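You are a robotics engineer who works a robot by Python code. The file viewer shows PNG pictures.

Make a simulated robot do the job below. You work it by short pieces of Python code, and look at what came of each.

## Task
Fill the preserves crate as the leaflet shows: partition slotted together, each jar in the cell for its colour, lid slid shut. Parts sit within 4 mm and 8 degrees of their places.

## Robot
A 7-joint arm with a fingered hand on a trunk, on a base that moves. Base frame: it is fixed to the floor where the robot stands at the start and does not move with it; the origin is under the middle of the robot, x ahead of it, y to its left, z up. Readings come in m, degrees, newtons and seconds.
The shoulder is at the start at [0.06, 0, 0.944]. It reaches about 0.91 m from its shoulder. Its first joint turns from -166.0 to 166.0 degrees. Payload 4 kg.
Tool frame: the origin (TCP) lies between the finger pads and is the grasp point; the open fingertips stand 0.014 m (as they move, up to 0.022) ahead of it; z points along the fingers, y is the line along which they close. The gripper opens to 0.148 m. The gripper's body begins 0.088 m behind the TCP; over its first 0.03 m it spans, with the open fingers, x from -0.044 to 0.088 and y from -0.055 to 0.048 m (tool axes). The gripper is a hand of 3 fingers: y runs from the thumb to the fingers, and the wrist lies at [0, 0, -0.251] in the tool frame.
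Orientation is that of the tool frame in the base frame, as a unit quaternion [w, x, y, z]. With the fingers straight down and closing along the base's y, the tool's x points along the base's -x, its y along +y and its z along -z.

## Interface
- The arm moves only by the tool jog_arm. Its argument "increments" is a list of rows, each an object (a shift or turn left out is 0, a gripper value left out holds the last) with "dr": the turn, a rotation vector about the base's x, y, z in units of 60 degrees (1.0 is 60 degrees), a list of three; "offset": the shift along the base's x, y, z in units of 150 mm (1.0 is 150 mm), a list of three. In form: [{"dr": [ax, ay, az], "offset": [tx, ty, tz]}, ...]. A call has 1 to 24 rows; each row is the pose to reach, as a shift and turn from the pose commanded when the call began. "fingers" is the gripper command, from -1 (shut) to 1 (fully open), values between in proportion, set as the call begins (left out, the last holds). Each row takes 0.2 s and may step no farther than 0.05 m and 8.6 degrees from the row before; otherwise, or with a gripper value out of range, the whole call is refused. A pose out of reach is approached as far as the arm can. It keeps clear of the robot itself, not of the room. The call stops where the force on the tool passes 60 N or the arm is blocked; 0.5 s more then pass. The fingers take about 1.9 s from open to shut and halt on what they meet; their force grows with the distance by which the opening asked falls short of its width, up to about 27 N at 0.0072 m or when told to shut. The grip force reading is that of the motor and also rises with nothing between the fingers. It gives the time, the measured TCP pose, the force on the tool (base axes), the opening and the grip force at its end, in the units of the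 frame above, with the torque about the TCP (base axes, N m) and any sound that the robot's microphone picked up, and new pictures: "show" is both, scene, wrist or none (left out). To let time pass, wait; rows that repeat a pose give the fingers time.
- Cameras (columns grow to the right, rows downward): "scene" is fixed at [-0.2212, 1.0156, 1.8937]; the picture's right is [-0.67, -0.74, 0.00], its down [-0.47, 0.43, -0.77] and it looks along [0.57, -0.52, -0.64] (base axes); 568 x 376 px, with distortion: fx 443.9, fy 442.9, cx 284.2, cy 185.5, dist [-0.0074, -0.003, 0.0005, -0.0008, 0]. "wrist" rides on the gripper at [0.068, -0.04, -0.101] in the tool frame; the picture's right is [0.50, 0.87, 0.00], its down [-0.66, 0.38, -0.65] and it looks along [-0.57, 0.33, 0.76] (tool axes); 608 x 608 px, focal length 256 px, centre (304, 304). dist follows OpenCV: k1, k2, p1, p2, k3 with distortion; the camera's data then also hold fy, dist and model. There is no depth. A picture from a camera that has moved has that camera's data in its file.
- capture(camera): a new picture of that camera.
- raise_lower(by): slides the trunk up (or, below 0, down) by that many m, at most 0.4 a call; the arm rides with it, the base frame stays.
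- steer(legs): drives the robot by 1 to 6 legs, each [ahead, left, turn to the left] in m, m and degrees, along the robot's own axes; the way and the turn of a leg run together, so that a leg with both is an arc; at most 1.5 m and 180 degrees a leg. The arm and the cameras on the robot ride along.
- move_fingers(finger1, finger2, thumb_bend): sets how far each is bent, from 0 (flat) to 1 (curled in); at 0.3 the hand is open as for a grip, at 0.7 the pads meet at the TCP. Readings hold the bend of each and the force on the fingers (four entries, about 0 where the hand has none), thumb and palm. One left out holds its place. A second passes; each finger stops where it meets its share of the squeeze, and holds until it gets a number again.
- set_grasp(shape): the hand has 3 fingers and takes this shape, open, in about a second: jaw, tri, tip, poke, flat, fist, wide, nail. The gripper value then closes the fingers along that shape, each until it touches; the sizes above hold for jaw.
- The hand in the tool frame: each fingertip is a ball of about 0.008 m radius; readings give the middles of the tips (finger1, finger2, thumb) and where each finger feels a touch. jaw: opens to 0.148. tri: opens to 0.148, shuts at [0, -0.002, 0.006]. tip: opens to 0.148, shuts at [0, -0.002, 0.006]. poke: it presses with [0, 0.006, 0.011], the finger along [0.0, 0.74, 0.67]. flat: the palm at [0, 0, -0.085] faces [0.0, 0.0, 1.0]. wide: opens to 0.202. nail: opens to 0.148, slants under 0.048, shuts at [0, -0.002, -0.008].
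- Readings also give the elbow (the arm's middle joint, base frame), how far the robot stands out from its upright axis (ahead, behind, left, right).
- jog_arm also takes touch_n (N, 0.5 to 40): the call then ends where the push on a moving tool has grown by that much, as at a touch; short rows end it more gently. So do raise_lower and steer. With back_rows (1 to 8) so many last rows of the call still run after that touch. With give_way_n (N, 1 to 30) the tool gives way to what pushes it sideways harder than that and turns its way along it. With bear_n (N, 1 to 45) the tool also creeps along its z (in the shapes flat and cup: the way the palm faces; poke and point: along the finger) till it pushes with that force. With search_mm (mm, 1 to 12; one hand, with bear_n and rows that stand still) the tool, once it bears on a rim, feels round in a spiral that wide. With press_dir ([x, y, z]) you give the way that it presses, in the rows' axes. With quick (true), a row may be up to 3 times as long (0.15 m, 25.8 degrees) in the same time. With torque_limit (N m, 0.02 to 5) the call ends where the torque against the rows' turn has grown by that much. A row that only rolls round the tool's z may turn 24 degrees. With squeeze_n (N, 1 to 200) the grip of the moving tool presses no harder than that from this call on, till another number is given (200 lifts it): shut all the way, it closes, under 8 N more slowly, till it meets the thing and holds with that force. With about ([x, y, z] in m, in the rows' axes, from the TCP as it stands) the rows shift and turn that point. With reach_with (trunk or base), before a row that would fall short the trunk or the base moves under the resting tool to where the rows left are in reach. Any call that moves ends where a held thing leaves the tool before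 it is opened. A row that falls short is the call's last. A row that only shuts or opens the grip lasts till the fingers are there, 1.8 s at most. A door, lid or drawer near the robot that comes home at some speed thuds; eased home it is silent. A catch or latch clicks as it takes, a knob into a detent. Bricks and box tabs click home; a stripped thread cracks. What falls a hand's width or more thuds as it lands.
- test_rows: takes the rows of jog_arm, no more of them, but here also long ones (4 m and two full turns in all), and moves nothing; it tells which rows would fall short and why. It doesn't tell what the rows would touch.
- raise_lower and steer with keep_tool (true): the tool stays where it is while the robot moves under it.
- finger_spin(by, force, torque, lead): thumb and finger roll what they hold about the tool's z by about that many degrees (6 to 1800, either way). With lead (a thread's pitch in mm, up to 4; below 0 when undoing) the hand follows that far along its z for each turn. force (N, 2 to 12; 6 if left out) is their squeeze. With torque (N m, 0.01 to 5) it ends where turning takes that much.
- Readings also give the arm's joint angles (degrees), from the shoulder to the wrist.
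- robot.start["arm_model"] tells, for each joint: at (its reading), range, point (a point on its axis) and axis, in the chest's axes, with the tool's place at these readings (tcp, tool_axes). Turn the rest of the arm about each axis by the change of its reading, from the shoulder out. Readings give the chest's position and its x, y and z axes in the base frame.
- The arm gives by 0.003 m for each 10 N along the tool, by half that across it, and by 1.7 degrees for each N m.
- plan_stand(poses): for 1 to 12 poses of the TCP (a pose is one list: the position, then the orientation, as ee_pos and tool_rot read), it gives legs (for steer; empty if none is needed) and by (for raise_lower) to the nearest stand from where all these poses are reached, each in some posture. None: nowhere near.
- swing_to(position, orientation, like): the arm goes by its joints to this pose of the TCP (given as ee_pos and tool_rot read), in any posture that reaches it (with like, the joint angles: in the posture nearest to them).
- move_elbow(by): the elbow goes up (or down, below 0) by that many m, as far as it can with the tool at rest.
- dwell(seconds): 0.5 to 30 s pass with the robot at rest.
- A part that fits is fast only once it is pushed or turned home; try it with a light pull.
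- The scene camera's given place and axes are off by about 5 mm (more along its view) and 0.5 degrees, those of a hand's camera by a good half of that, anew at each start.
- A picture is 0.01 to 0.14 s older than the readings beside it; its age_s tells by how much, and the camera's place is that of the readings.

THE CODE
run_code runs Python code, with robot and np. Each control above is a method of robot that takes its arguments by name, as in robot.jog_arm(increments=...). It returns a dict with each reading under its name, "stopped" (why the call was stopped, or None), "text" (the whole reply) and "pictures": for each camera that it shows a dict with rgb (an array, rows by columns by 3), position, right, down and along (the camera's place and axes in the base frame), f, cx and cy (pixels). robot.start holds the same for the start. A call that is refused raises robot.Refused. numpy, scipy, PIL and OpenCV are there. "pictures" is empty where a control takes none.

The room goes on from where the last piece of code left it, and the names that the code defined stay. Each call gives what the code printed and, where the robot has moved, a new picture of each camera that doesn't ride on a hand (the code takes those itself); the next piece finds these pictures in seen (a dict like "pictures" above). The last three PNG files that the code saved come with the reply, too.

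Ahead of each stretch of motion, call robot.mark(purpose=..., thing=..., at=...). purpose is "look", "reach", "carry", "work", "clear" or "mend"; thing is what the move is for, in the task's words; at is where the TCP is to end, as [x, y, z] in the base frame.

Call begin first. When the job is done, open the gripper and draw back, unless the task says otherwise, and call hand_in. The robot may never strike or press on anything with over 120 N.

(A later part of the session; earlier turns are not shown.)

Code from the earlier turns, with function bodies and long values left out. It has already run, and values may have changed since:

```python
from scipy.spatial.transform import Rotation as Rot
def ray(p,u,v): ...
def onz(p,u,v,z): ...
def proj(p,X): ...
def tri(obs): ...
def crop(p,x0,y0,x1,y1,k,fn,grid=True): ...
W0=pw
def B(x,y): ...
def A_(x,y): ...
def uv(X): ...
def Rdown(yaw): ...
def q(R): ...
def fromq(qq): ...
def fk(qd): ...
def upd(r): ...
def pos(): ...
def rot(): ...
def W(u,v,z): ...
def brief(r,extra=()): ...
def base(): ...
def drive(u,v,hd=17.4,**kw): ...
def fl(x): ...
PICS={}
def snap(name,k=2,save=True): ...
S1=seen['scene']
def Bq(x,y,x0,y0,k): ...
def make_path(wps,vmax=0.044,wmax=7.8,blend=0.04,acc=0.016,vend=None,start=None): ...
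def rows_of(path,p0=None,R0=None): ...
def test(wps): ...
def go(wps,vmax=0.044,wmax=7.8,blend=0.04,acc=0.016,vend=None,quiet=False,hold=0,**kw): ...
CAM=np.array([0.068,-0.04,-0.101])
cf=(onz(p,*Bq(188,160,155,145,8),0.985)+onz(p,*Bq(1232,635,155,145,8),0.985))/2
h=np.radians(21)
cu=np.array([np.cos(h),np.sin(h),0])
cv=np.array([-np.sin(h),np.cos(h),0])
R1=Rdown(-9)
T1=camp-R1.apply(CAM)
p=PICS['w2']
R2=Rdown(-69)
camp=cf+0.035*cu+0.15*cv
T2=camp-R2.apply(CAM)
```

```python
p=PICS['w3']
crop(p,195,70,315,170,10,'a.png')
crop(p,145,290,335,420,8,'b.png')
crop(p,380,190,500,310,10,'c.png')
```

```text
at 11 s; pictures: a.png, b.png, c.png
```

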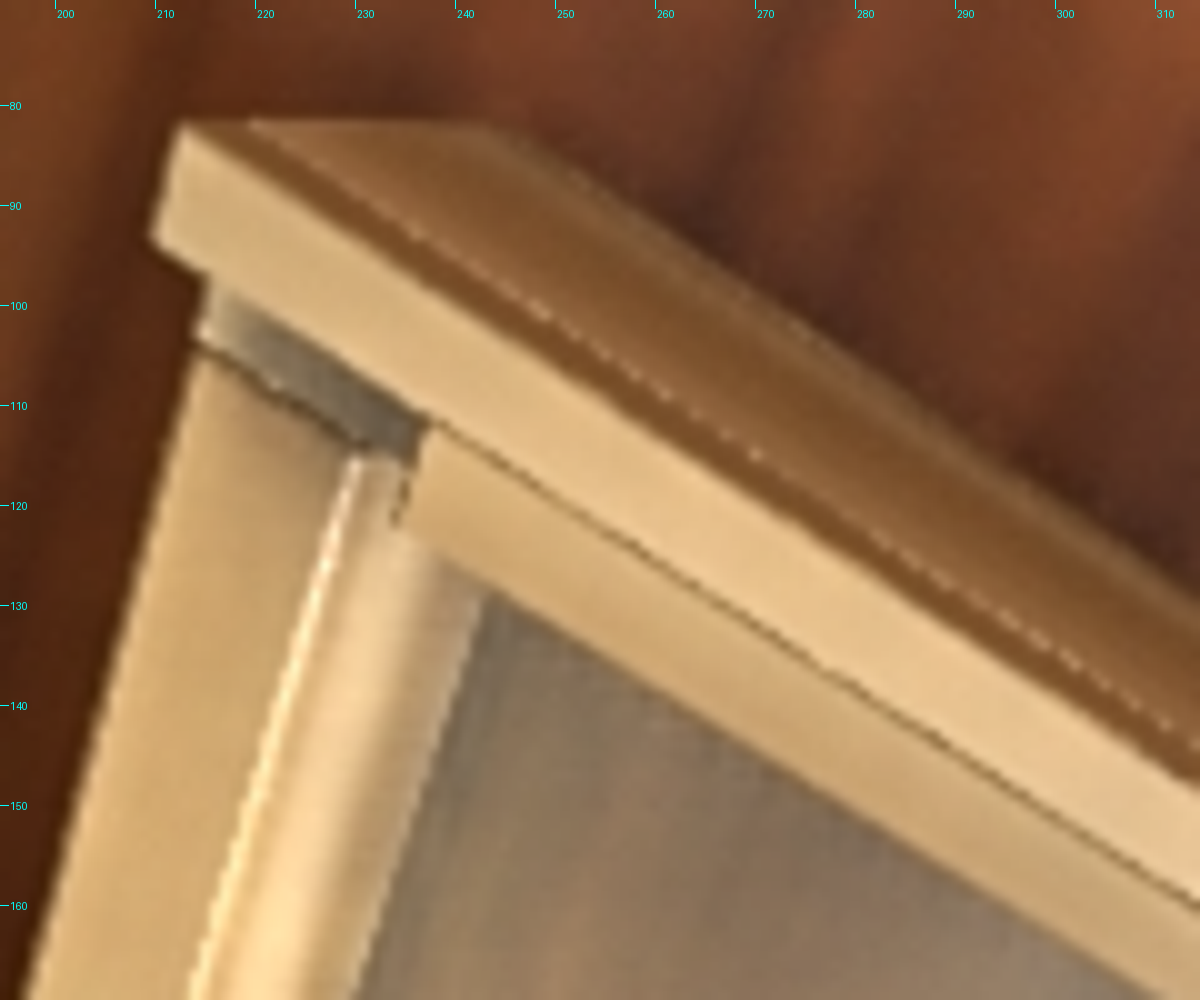

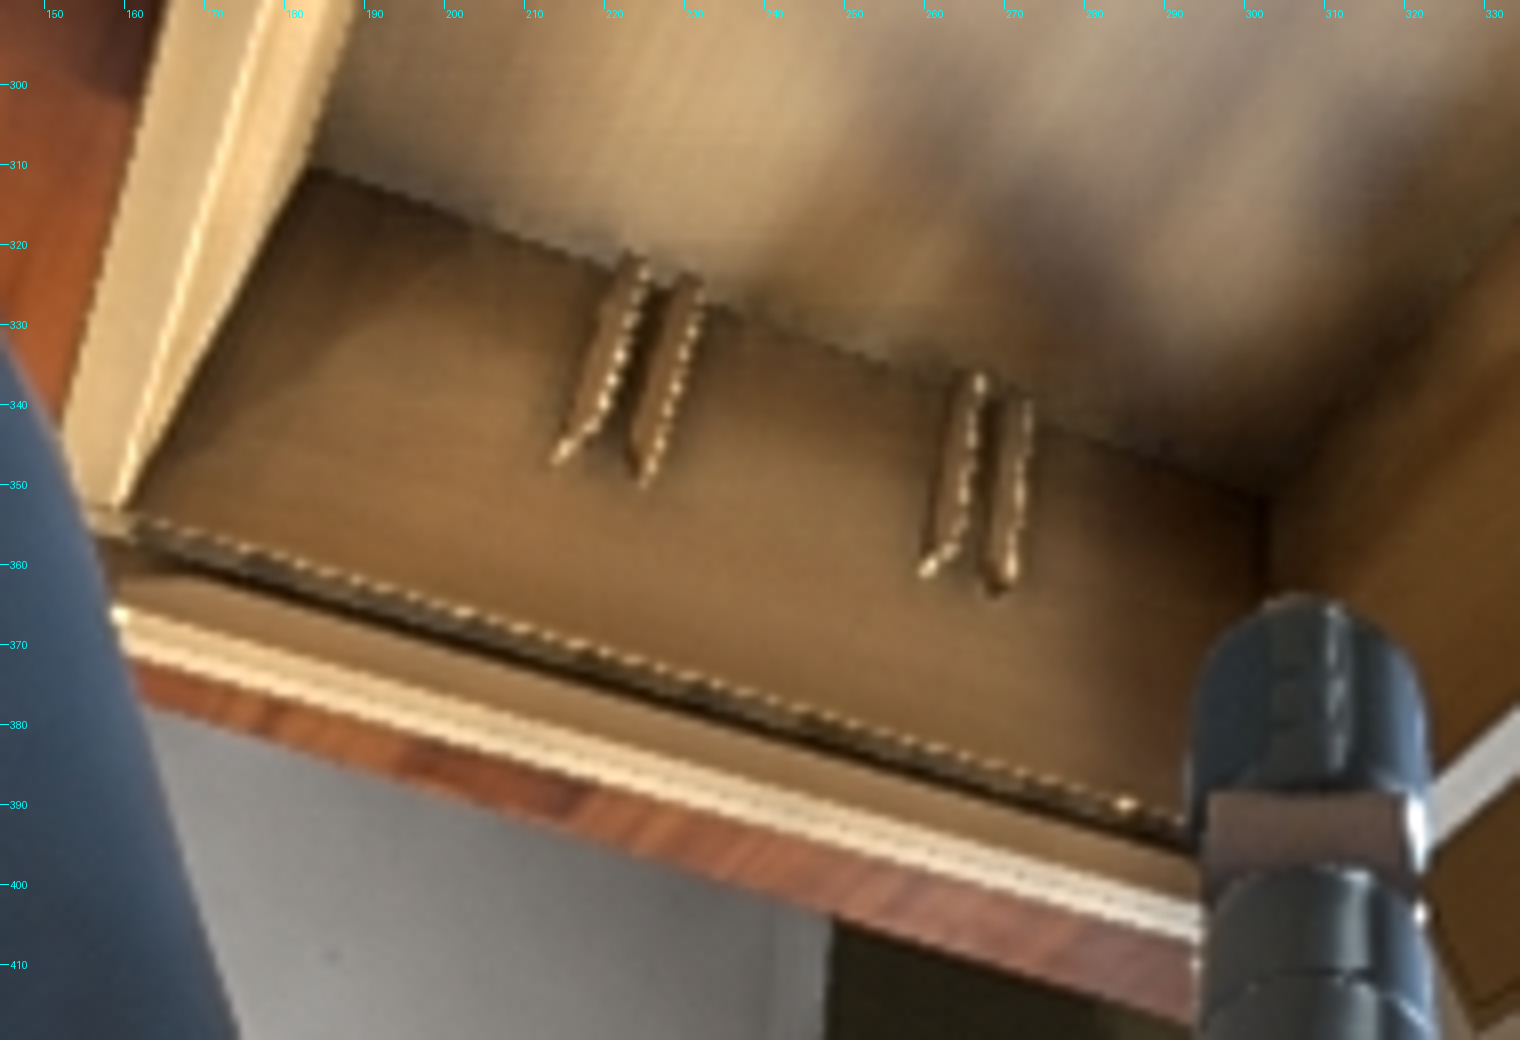

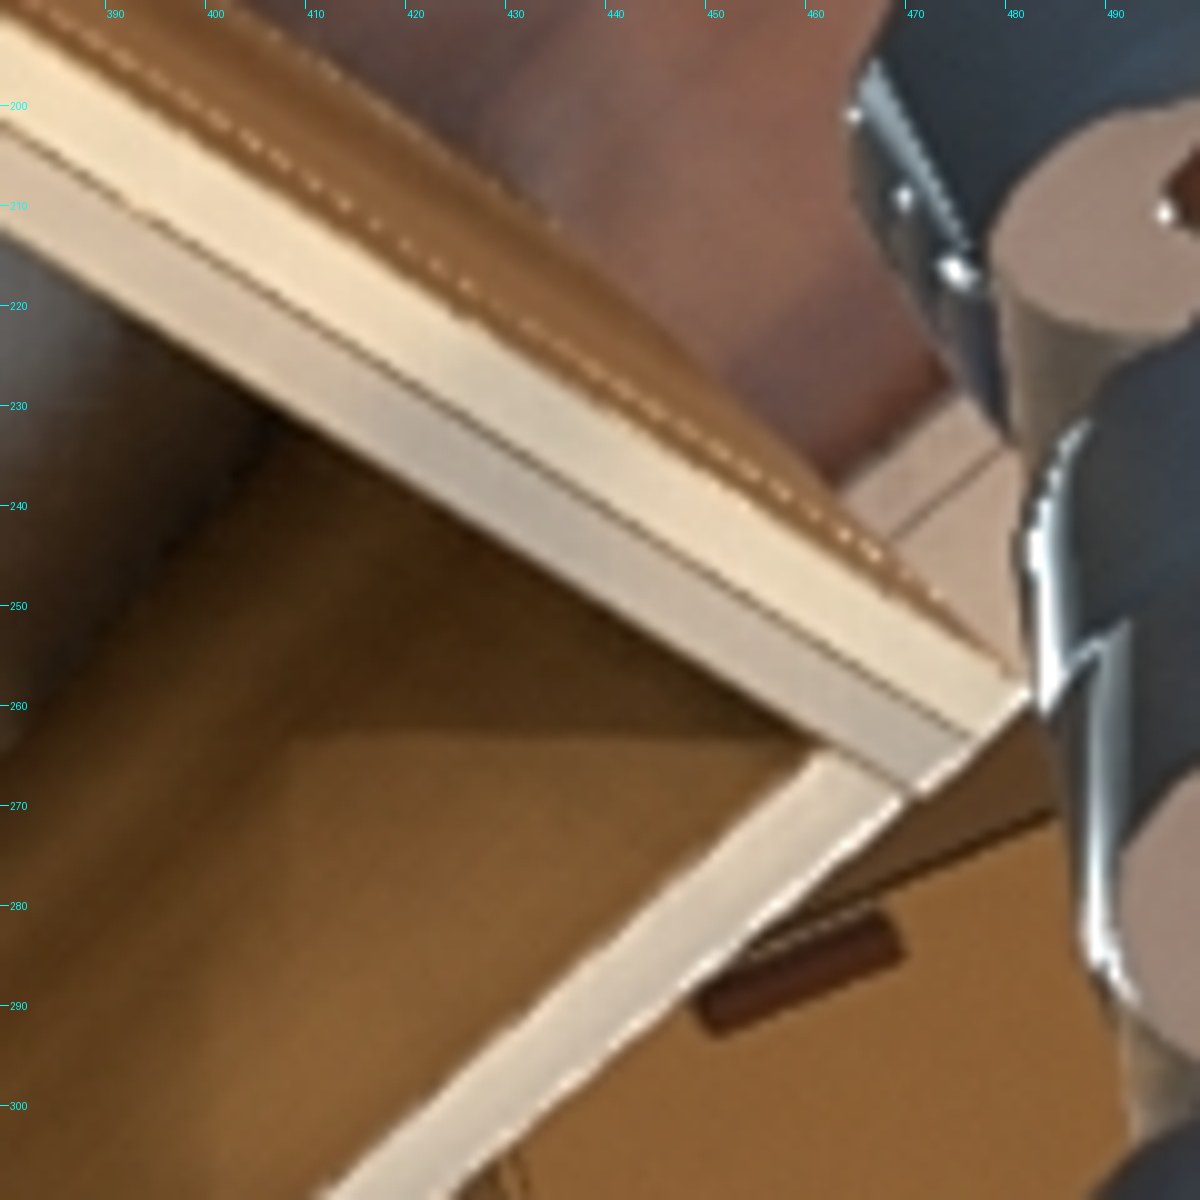

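```python
from scipy.optimize import least_squares
W0['r']=robot.start; PICS['w0']=W0
def camR(p): 
    M=np.stack([p['right'],p['down'],p['along']],1); u_,s_,vt=np.linalg.svd(M); return u_@vt
for k,p in PICS.items():
    Rt=fromq(p['r']['tool_rot']).as_matrix()
    print(k,Rt.T@(p['position']-np.array(p['r']['ee_pos'])), (Rt.T@camR(p)).T.ravel())
MC=np.mean([fromq(p['r']['tool_rot']).as_matrix().T@camR(p) for p in PICS.values()],0); u_,s_,vt=np.linalg.svd(MC); MC=u_@vt
CAM=np.mean([fromq(p['r']['tool_rot']).as_matrix().T@(p['position']-np.array(p['r']['ee_pos'])) for p in PICS.values()],0)
def corr(p,c,e=None):
    R=camR(p); o=p['position']+R@c[:3]; R=R@Rot.from_rotvec(c[3:6]).as_matrix()
    if e is not None: o=o+e[:3]; R=Rot.from_rotvec(e[3:6]).as_matrix()@R
    d=dict(p); d.update(position=o,right=R[:,0],down=R[:,1],along=R[:,2]); return d
TOOLCAM=dict(position=CAM,right=MC[:,0],down=MC[:,1],along=MC[:,2],f=255.8,cx=304.,cy=304.)
names=['x','y','yaw','Z0','Zf','Hl','H','Ao','Ai','Bo','Bg','Bi','lip']
g0=dict(x=.876,y=-.122,yaw=np.radians(21.5),Z0=.9,Zf=.906,Hl=.975,H=.985,Ao=.098,Ai=.088,Bo=.13,Bg=.125,Bi=.12,lip=.02)
def CW(g,a,b,z):
    c,s=np.cos(g['yaw']),np.sin(g['yaw']); return np.array([g['x']+c*a-s*b,g['y']+s*a+c*b,z])
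def cpt(g,n,s):
    a,b,z={'oft':(-g['Ao'],g['Bo'],g['H']),'gft':(-g['Ao'],g['Bg'],g['H']),'gfl':(-g['Ao'],g['Bg'],g['Hl']),'ifl':(-g['Ao'],g['Bi'],g['Hl']),
     'iil':(-g['Ai'],g['Bi'],g['Hl']),'lipg':(-g['Ao']+g['lip'],g['Bg'],g['H']),'lipi':(-g['Ao']+g['lip'],g['Bi'],g['H']),'ofb':(-g['Ao'],g['Bo'],g['Z0']),
     'fb':(g['Ai'],g['Bi'],g['Zf']),'ff':(-g['Ai'],g['Bi'],g['Zf']),'obt':(g['Ao'],g['Bo'],g['H']),'ibt':(g['Ai'],g['Bi'],g['H']),'iobt':(g['Ao'],g['Bi'],g['H'])}[n]
    return CW(g,a,s*b,z)
OB=[]
def add(v,fr,L):
    for n,s,x,y,*w in L: OB.append((v,n,s,np.array(Bq(x,y,*fr)),w[0] if w else 1.))
add('w2',(25,110,6),[('oft',-1,60,222),('gft',-1,130,221),('gfl',-1,238,190),('ifl',-1,305,190),('iil',-1,375,319),('lipg',-1,236,412),('lipi',-1,297,412),('ofb',-1,690,78,.3),('fb',-1,1095,1230,.6)])
add('w2',(395,110,6),[('oft',1,1139,196),('gft',1,1070,198),('gfl',1,950,172),('ifl',1,882,173),('iil',1,815,299),('lipg',1,963,393),('lipi',1,900,393),('ofb',1,510,67,.3),('fb',1,72,1220,.5)])
def flp(x,y): a,b=Bq(x,y,150,95,5); return np.array([607-a,607-b])
OB+= [('w2','obt',1,flp(86,661),1),('w2','obt',-1,flp(1413,656),1),('w2','ibt',1,flp(128,691),.7),('w2','ibt',-1,flp(1384,686),.7)]
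add('w3',(195,70,10),[('oft',1,180,120),('gft',1,151,238),('ifl',1,197,343),('lipg',1,428,418),('lipi',1,398,527),('ofb',1,492,124,.4)])
add('w3',(145,290,8),[('ff',-1,310,166,.7),('fb',-1,1265,497,.7),('iil',-1,124,512,.7)])
add('w3',(380,190,10),[('obt',1,1032,690),('ibt',1,818,745),('iobt',1,912,797)])
add('w1',(155,145,8),[('oft',-1,188,157),('oft',1,1232,635),('obt',-1,94,868),('obt',1,960,1176),('ofb',-1,328,72,.5),('ofb',1,1228,505,.4),('fb',-1,240,722,.4),('iil',-1,252,208,.6),('iil',1,1172,630,.6)])
# hand symmetry
d2=np.array([-0.0713,0.0412,0]); d2/=np.linalg.norm(d2); nm=np.cross([0,0,1.],d2)
F2=[(307.7,380.5),(308.5,422.5),(310.2,482.5)]
HUB=[(Bq(530,587,25,110,6),Bq(686,580,395,110,6)),(Bq(428,1007,25,110,6),Bq(846,1005,395,110,6))]
views=['w1','w2','w3']
def unpack(x):
    g=dict(zip(names,x[:13])); c=x[13:19]; e={v:x[19+6*i:25+6*i] for i,v in enumerate(views)}; return g,c,e
def res(x,sym=1.):
    g,c,e=unpack(x); cams={v:corr(PICS[v],c,e[v]) for v in views}; r=[]
    for v,n,s,px,w in OB: r+=list((proj(cams[v],cpt(g,n,s))[0]-px)*w/0.4)
    r+=list(c[:3]/0.003)+list(c[3:]/np.radians(.3))
    for v in views: r+=list(e[v][:3]/0.0004)+list(e[v][3:]/np.radians(.08))
    tc=corr(TOOLCAM,c)
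    for (u0,v0),dist in zip(F2,[.195,.16,.135]):
        o,d=ray(tc,u0,v0); r.append(sym*((o+d*dist)@nm)/0.0004)
    return np.array(r)
x0=np.r_[[g0[n] for n in names],np.zeros(6+18)]
for sym in (0,1):
    so=least_squares(res,x0,args=(sym,),loss='soft_l1',x_scale=1e-3); g,c,e=unpack(so.x)
    sd=np.sqrt(np.diag(np.linalg.inv(so.jac.T@so.jac)))
    print({k:round(v,4) for k,v in g.items()},np.degrees(g['yaw'])); print('cam',c[:3]*1000,np.degrees(c[3:]),'sd',sd[:4]*1000,sd[13:16]*1000,np.degrees(sd[16:19]),so.cost)
    print({v:np.r_[e[v][:3]*1000,np.degrees(e[v][3:])].round(2) for v in e})
print(np.round(res(so.x)[:2*len(OB)].reshape(-1,2)*.4,1).tolist())
```

```text
w1 [ 0.0681 -0.0388 -0.1016] [ 0.4988  0.8667 -0.0001 -0.6561  0.3776 -0.6534 -0.5663  0.326   0.757 ]
w2 [ 0.069  -0.0399 -0.1038] [ 0.5013  0.8653 -0.0018 -0.6565  0.379  -0.6522 -0.5637  0.3281  0.758 ]
w3 [ 0.0688 -0.04   -0.1024] [ 0.5001  0.8659 -0.0016 -0.6563  0.3778 -0.6531 -0.5649  0.3277  0.7573]
w0 [ 0.069  -0.0391 -0.1024] [ 0.5012  0.8653  0.0005 -0.6553  0.3799 -0.6529 -0.5651  0.3269  0.7575]
{'x': np.float64(0.8725), 'y': np.float64(-0.1251), 'yaw': np.float64(0.3735), 'Z0': np.float64(0.9053), 'Zf': np.float64(0.9157), 'Hl': np.float64(0.9857), 'H': np.float64(0.999), 'Ao': np.float64(0.0973), 'Ai': np.float64(0.0875), 'Bo': np.float64(0.1274), 'Bg': np.float64(0.1225), 'Bi': np.float64(0.1173), 'lip': np.float64(0.0138)} 21.401803513118274
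cam [-3.1006  2.1179  1.6278] [-0.0608 -0.0639  0.1962] sd [0.6609 0.5936 4.8068 4.3452] [0.8953 2.5661 2.9366] [0.091  0.1654 0.23  ] 26.820074560473934
{'w1': array([-0.03, -0.04, -0.01, -0.01,  0.02, -0.06]), 'w2': array([ 0.1 ,  0.08, -0.19,  0.02,  0.01, -0.  ]), 'w3': array([-0.07, -0.04,  0.21, -0.04, -0.  ,  0.04])}
{'x': np.float64(0.8726), 'y': np.float64(-0.1247), 'yaw': np.float64(0.3738), 'Z0': np.float64(0.9052), 'Zf': np.float64(0.9157), 'Hl': np.float64(0.9856), 'H': np.float64(0.999), 'Ao': np.float64(0.0973), 'Ai': np.float64(0.0875), 'Bo': np.float64(0.1275), 'Bg': np.float64(0.1225), 'Bi': np.float64(0.1173), 'lip': np.float64(0.0138)} 21.416861171106635
cam [-2.6181  2.1374  1.6237] [-0.0627 -0.0732  0.163 ] sd [0.6813 0.4341 4.6031 4.3506] [0.6526 2.5728 2.94  ] [0.0905 0.1574 0.2178] 27.16616450073566
{'w1': array([-0.  , -0.03, -0.01, -0.  ,  0.01, -0.06]), 'w2': array([ 0.26,  0.05, -0.23,  0.02,  0.  , -0.01]), 'w3': array([-0.26, -0.02,  0.24, -0.03,  0.01,  0.03])}
[[0.2, -0.2], [-0.9, -0.1], [1.4, 0.2], [0.5, 0.1], [-0.3, 0.2], [-0.2, 0.0], [-0.0, -0.1], [-1.2, 0.2], [0.3, -0.1], [-0.0, 0.3], [0.7, -0.0], [-0.6, -0.3], [0.3, -0.4], [0.3, 0.6], [-0.4, 0.0], [-0.4, 0.1], [-0.1, -0.0], [-0.2, 0.4], [0.1, -0.1], [-0.2, -0.3], [0.8, 0.0], [1.0, -0.1], [0.1, -0.0], [0.1, 0.2], [-0.3, 0.0], [0.1, -0.2], [-0.4, 0.2], [1.0, 0.0], [-0.3, -0.4], [0.4, 0.3], [-0.4, 0.2], [0.1, 0.1], [0.3, -0.5], [-0.1, -0.1], [0.2, 0.1], [-0.1, 0.1], [-0.1, -0.3], [-0.4, 0.2], [-0.1, -0.3], [-0.0, -0.3], [0.1, -0.3], [-0.0, -0.0], [0.5, 0.1]]
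at 11 s; pictures: none, as the robot has not moved
```

```python
CC=c.copy(); G=dict(g)
def cam(name): return corr(PICS[name],CC)
tc=corr(TOOLCAM,CC); print('cam in tool',tc['position'])
cen=np.array([-0.0713,0.0412,0.0058]); o,d=ray(tc,308,363.9); print('tip silhouette dist',np.linalg.norm(np.cross(cen-o,d)))
R3=Rdown(17.4-90); T3=W(0.66,0.14,1.07)
print(test([(T3,R3)]))
r=go([(T3,R3)])
snap('w4')
r=drive(0.195,0.125); brief(r)
snap('w5')
```

```text
cam in tool [ 0.0651 -0.0404 -0.1027]
tip silhouette dist 0.005598286318587246
every row is in reach
fingertips at the last pose, as now bent (base frame): [[0.606, 0.411, 1.063], [0.649, 0.276, 1.063], [0.51, 0.307, 1.063]]
t 14.0 stop None pos [0.5872, 0.331, 1.0694] uv [0.6593 0.1403] q [0.002, 0.593, 0.805, -0.001] F [-0.6, 0.3, -0.2] T [0.03, 0.0, -0.01] gap 0.1483 grip 0.1 j [-46.5, 36.4, -8.1, 73.4, 4.9, 70.6, 38.2]
  err mm [-0.7329  0.0394 -0.6   ]
base [0.1494, 0.1784, 16.9] [0.1962 0.1236] [0.1503, 0.1766, 1.1443] None
t 17.1 stop None pos [0.4936, 0.6578, 1.0695] uv [0.6677 0.4801] q [0.002, 0.594, 0.805, -0.001] F [0.5, 0.8, 0.3] T [0.0, 0.0, -0.02] gap 0.1483 grip 0.1 j [-46.5, 36.5, -8.0, 73.3, 4.9, 70.6, 38.1]
at 17 s; pictures: scene, w4.png, w5.png
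```

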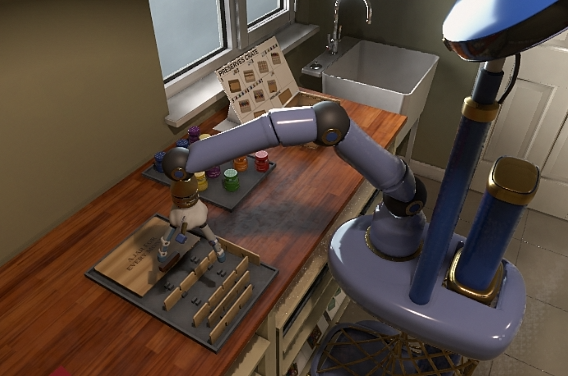

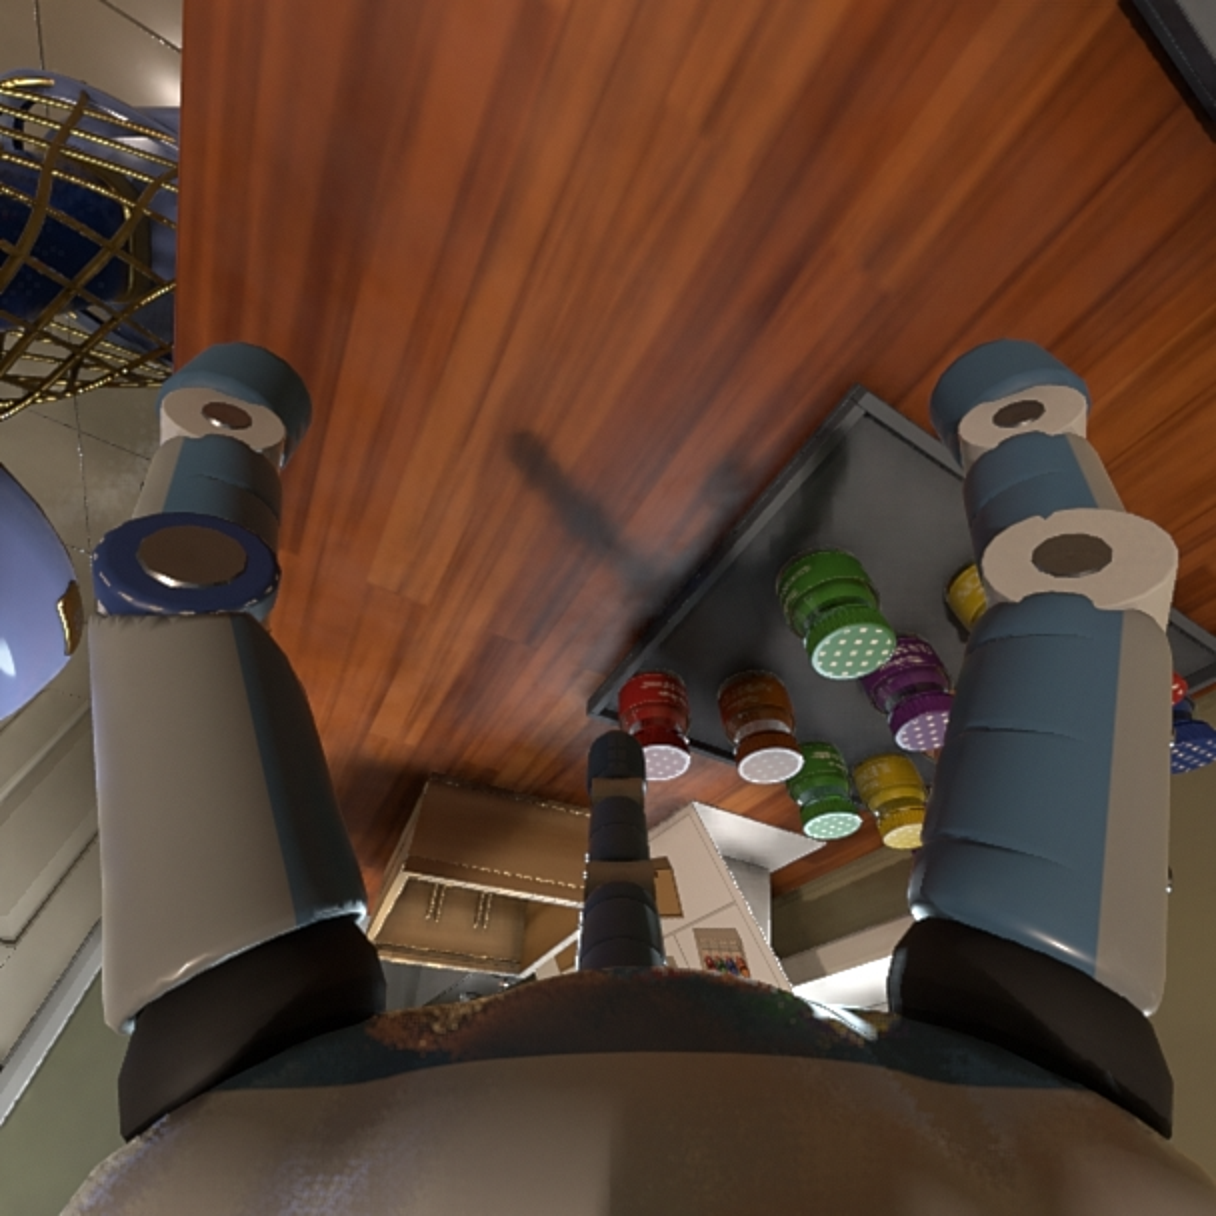

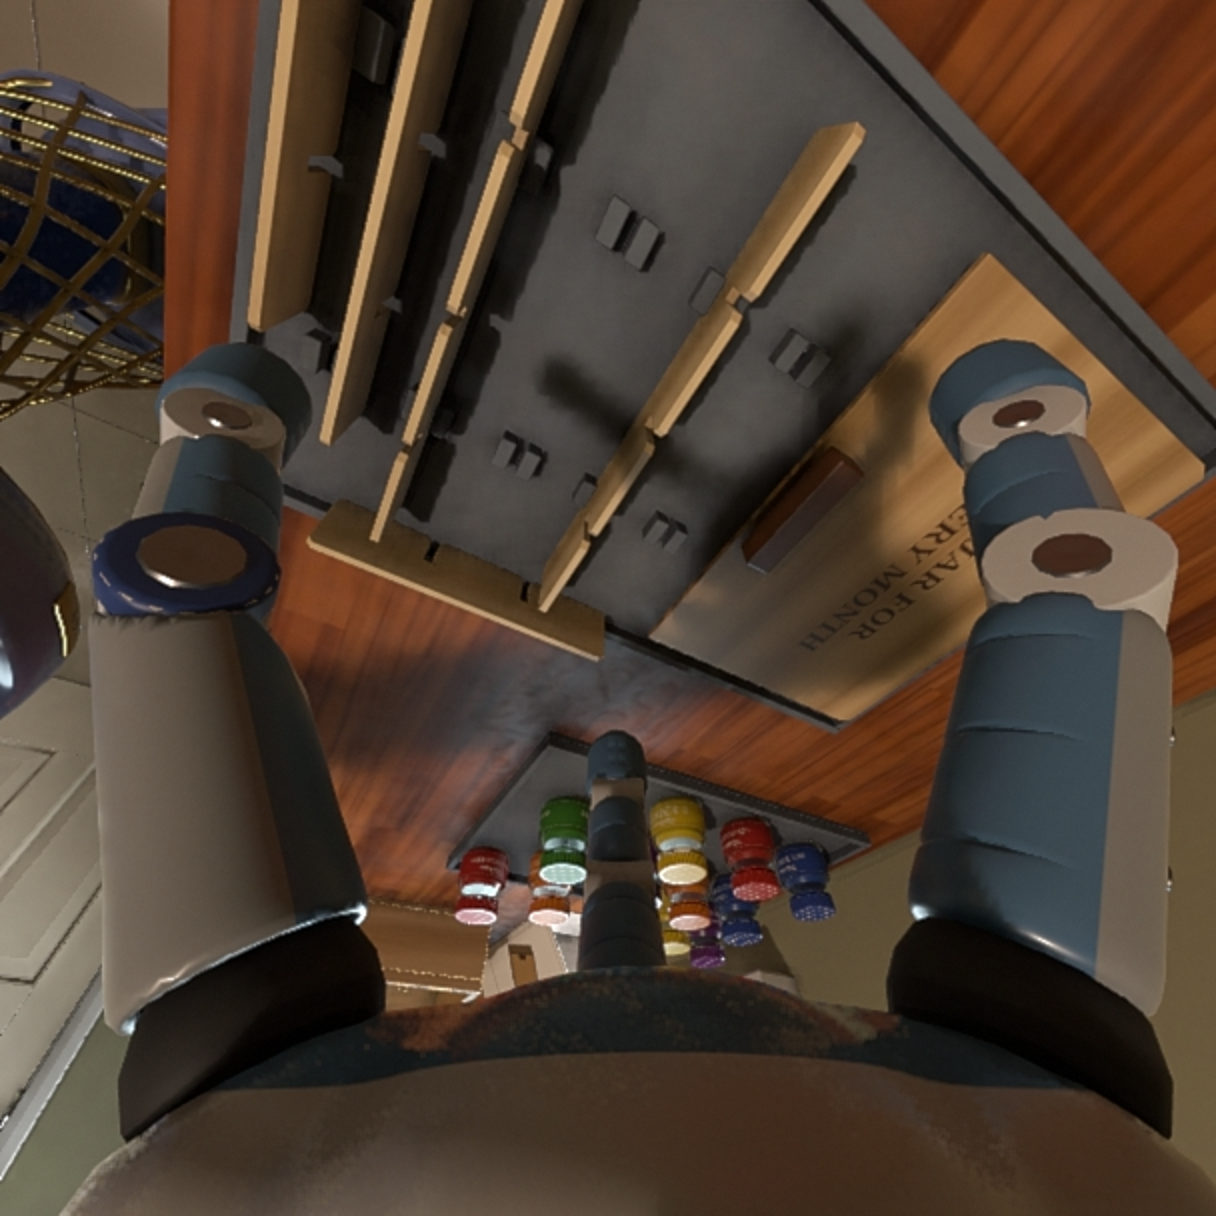

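```python
p=PICS['w5']
crop(p,310,50,450,220,8,'a.png')
crop(p,145,195,345,340,7,'b.png')
crop(p,110,0,300,240,6,'c.png')
```

```text
at 17 s; pictures: a.png, b.png, c.png
```

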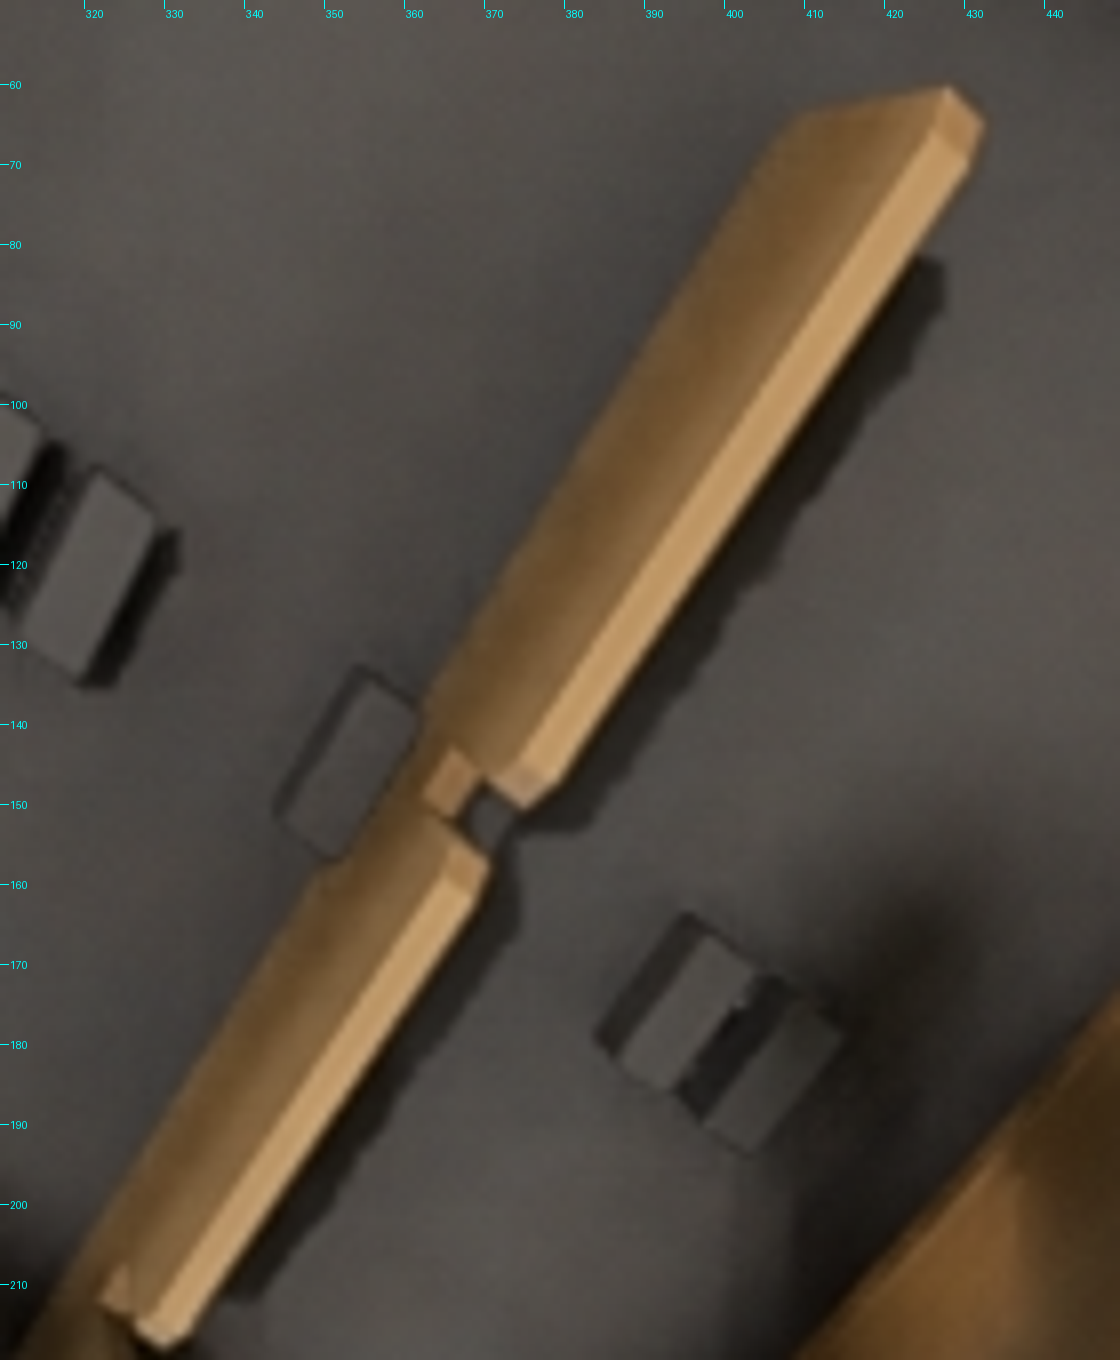

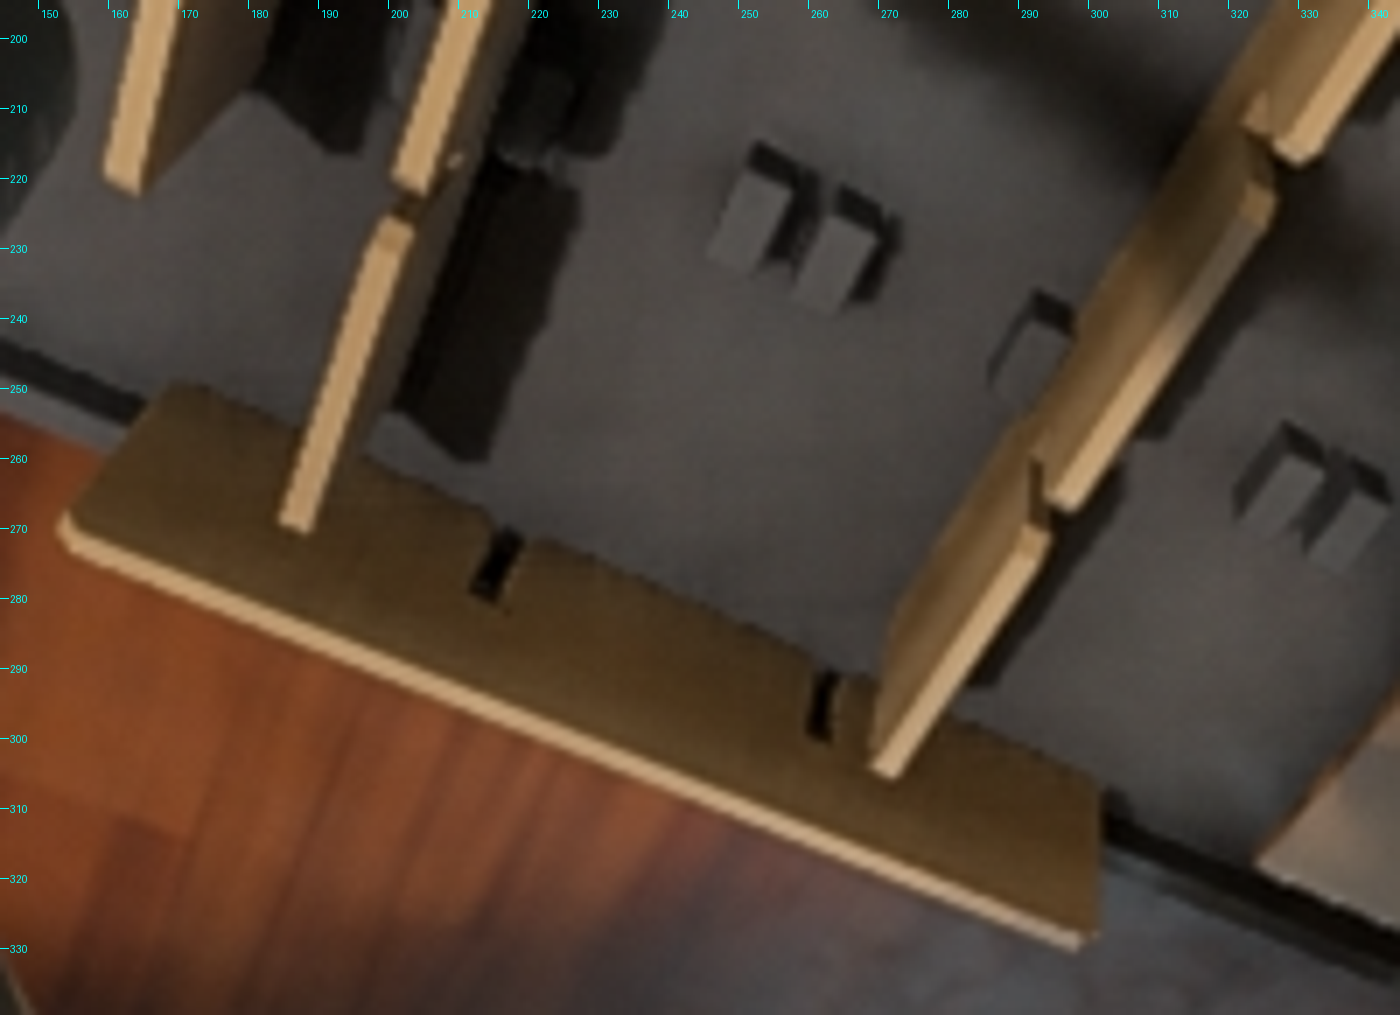

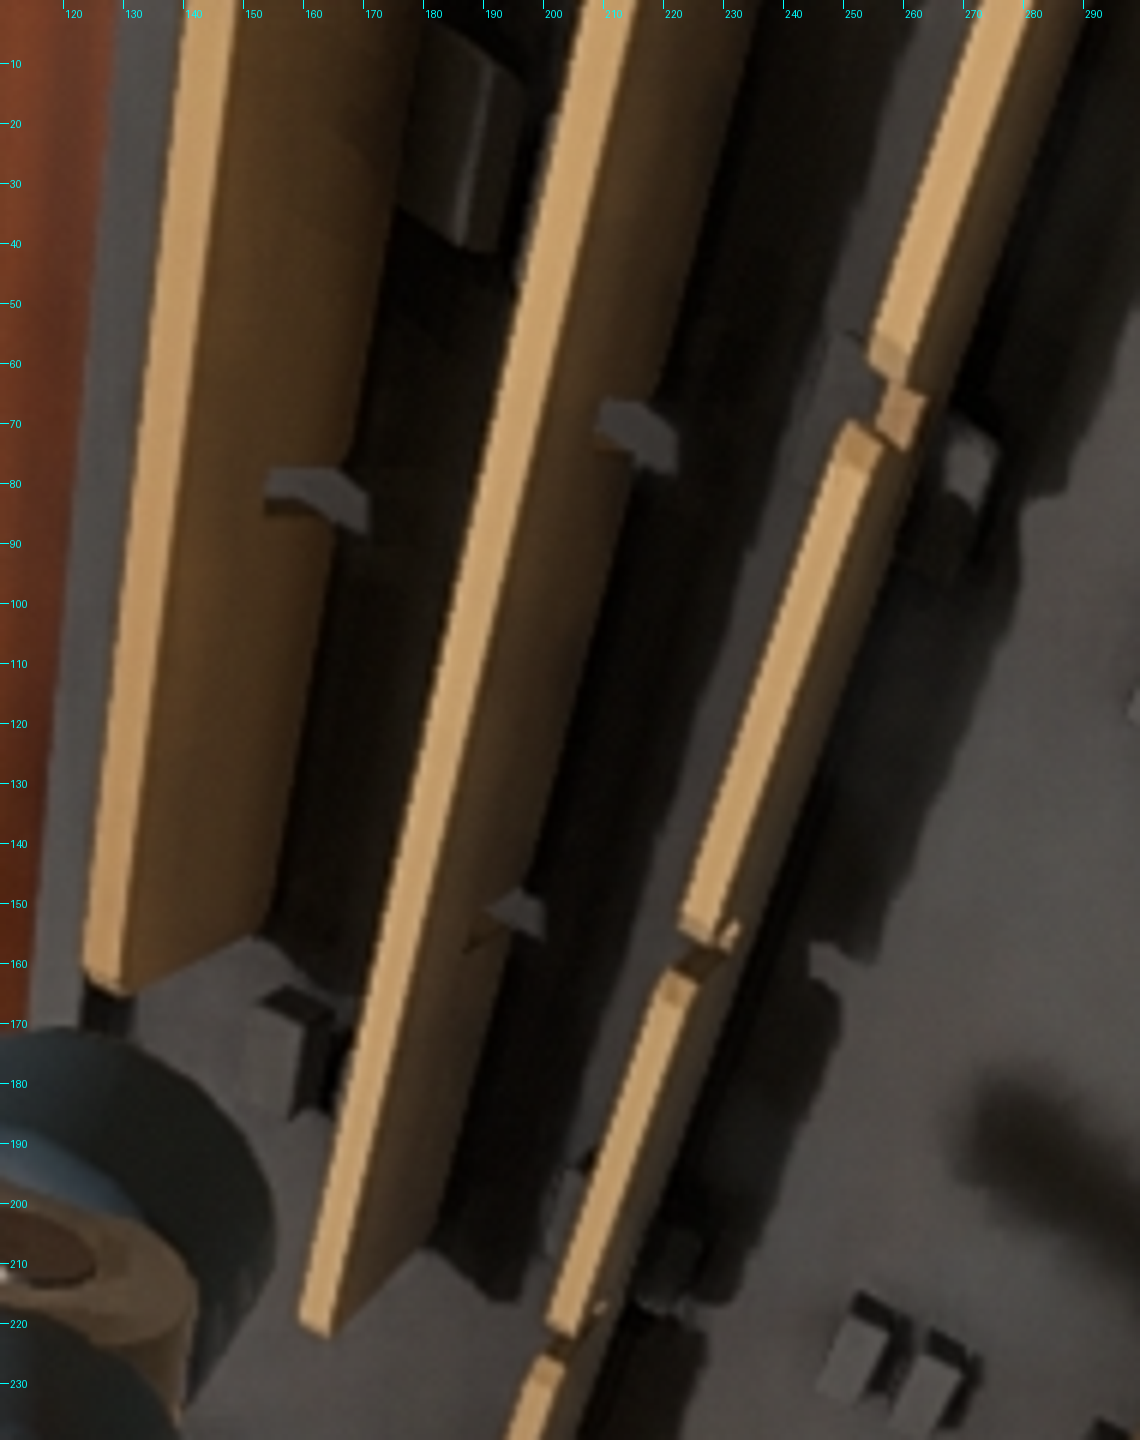

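```python
p=cam('w5')
fa=(310,50,8); fb=(145,195,7); fc=(110,0,6)
L1pts=[Bq(951,146,*fa),Bq(541,773,*fa),Bq(457,893,*fa),Bq(173,1325,*fa),Bq(1252,218,*fb),Bq(1064,503,*fb),Bq(1029,553,*fb),Bq(886,773,*fb)]
for z in (0.945,0.95,0.955):
    X=np.array([uv(onz(p,*a,z)) for a in L1pts]); print(z,X.T)
z=0.95
for n,a,zz in [('L1 end',Bq(967,103,*fa),z-.003),('L1 end',Bq(947,86,*fa),z-.003),('L1 end',Bq(987,122,*fa),z-.003),('topw',Bq(932,130,*fa),z),('topw',Bq(970,163,*fa),z),('slotbot',Bq(455,747,*fa),z-.02),('slotbot',Bq(423,797,*fa),z-.02),('bot',Bq(800,115,*fa),z-.04),('bot',Bq(620,400,*fa),z-.04),('bot',Bq(100,1215,*fa),z-.04),
  ('L2',Bq(1003,0,*fc),z),('L2',Bq(891,343,*fc),z),('L2',Bq(853,463,*fc),z),('L2',Bq(700,922,*fc),z),('L2',Bq(672,997,*fc),z),('L2',Bq(563,1328,*fc),z),('L2',Bq(390,245,*fb),z),('L2',Bq(295,527,*fb),z),
  ('S1',Bq(608,0,*fc),z),('S1',Bq(315,1330,*fc),z),('S2',Bq(209,0,*fc),z),('S2',Bq(102,975,*fc),z),('S3',Bq(73,543,*fb),z),('S3',Bq(1082,943,*fb),z),('S3bot',Bq(180,378,*fb),z-.04),('S3bot',Bq(1100,785,*fb),z-.04)]:
    print(n,uv(onz(p,*a,zz)))
```

```text
0.945 [[0.6954 0.6954 0.6949 0.6946 0.6938 0.6934 0.693  0.6928]
 [0.5909 0.5401 0.528  0.4776 0.4657 0.4142 0.4037 0.3522]]
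0.95 [[0.694  0.6939 0.6934 0.6931 0.6924 0.6919 0.6916 0.6914]
 [0.5899 0.5402 0.5283 0.4791 0.4675 0.4171 0.4068 0.3564]]
0.955 [[0.6925 0.6924 0.6919 0.6916 0.6909 0.6905 0.6901 0.69  ]
 [0.5889 0.5403 0.5287 0.4806 0.4692 0.4199 0.4099 0.3606]]
L1 end [0.694 0.593]
L1 end [0.6919 0.5929]
L1 end [0.6963 0.593 ]
topw [0.6919 0.5898]
topw [0.6961 0.59  ]
slotbot [0.6907 0.5372]
slotbot [0.6907 0.5321]
bot [0.6919 0.5925]
bot [0.6914 0.5683]
bot [0.689  0.4745]
L2 [0.5973 0.5677]
L2 [0.5973 0.5408]
L2 [0.5974 0.5301]
L2 [0.5969 0.4797]
L2 [0.5965 0.4696]
L2 [0.5961 0.418 ]
L2 [0.5959 0.4084]
L2 [0.5952 0.3574]
S1 [0.5649 0.5493]
S1 [0.5639 0.3993]
S2 [0.5322 0.5307]
S2 [0.5315 0.4356]
S3 [0.5672 0.3382]
S3 [0.7393 0.3367]
S3bot [0.5663 0.3438]
S3bot [0.7406 0.3404]
at 17 s; pictures: none, as the robot has not moved
```

```python
RL=Rdown(16.8-90)
gL1=W(0.6913+0.0033,0.4748,0.945)
robot.mark(purpose='reach',thing='long partition strip',at=fl(gL1))
r=go([(gL1+[0,0,0.04],RL)],vmax=0.013,acc=0.008,fingers=-0.66)
print(r['fingertips'],r['bend'])
snap('w6')
crop(seen['scene'] if False else robot.capture(camera='scene')['pictures']['scene'],140,190,270,320,8,'a.png')
```

```text
t 19.4 stop None pos [0.522, 0.6597, 0.9843] uv [0.6954 0.4734] q [0.002, 0.597, 0.802, 0.0] F [-0.6, 0.7, -0.5] T [-0.01, 0.04, 0.03] gap 0.0289 grip 8.5 j [-43.7, 44.7, -7.4, 74.2, 5.8, 61.6, 35.9]
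  err mm [ 1.1692 -1.087  -0.7   ]
[[0.0131, 0.0067, 0.0029], [-0.0126, 0.0063, 0.0031], [-0.0004, -0.0219, 0.0042]] [0.68, 0.68, 0.61]
at 19 s; pictures: scene, w6.png, a.png
```

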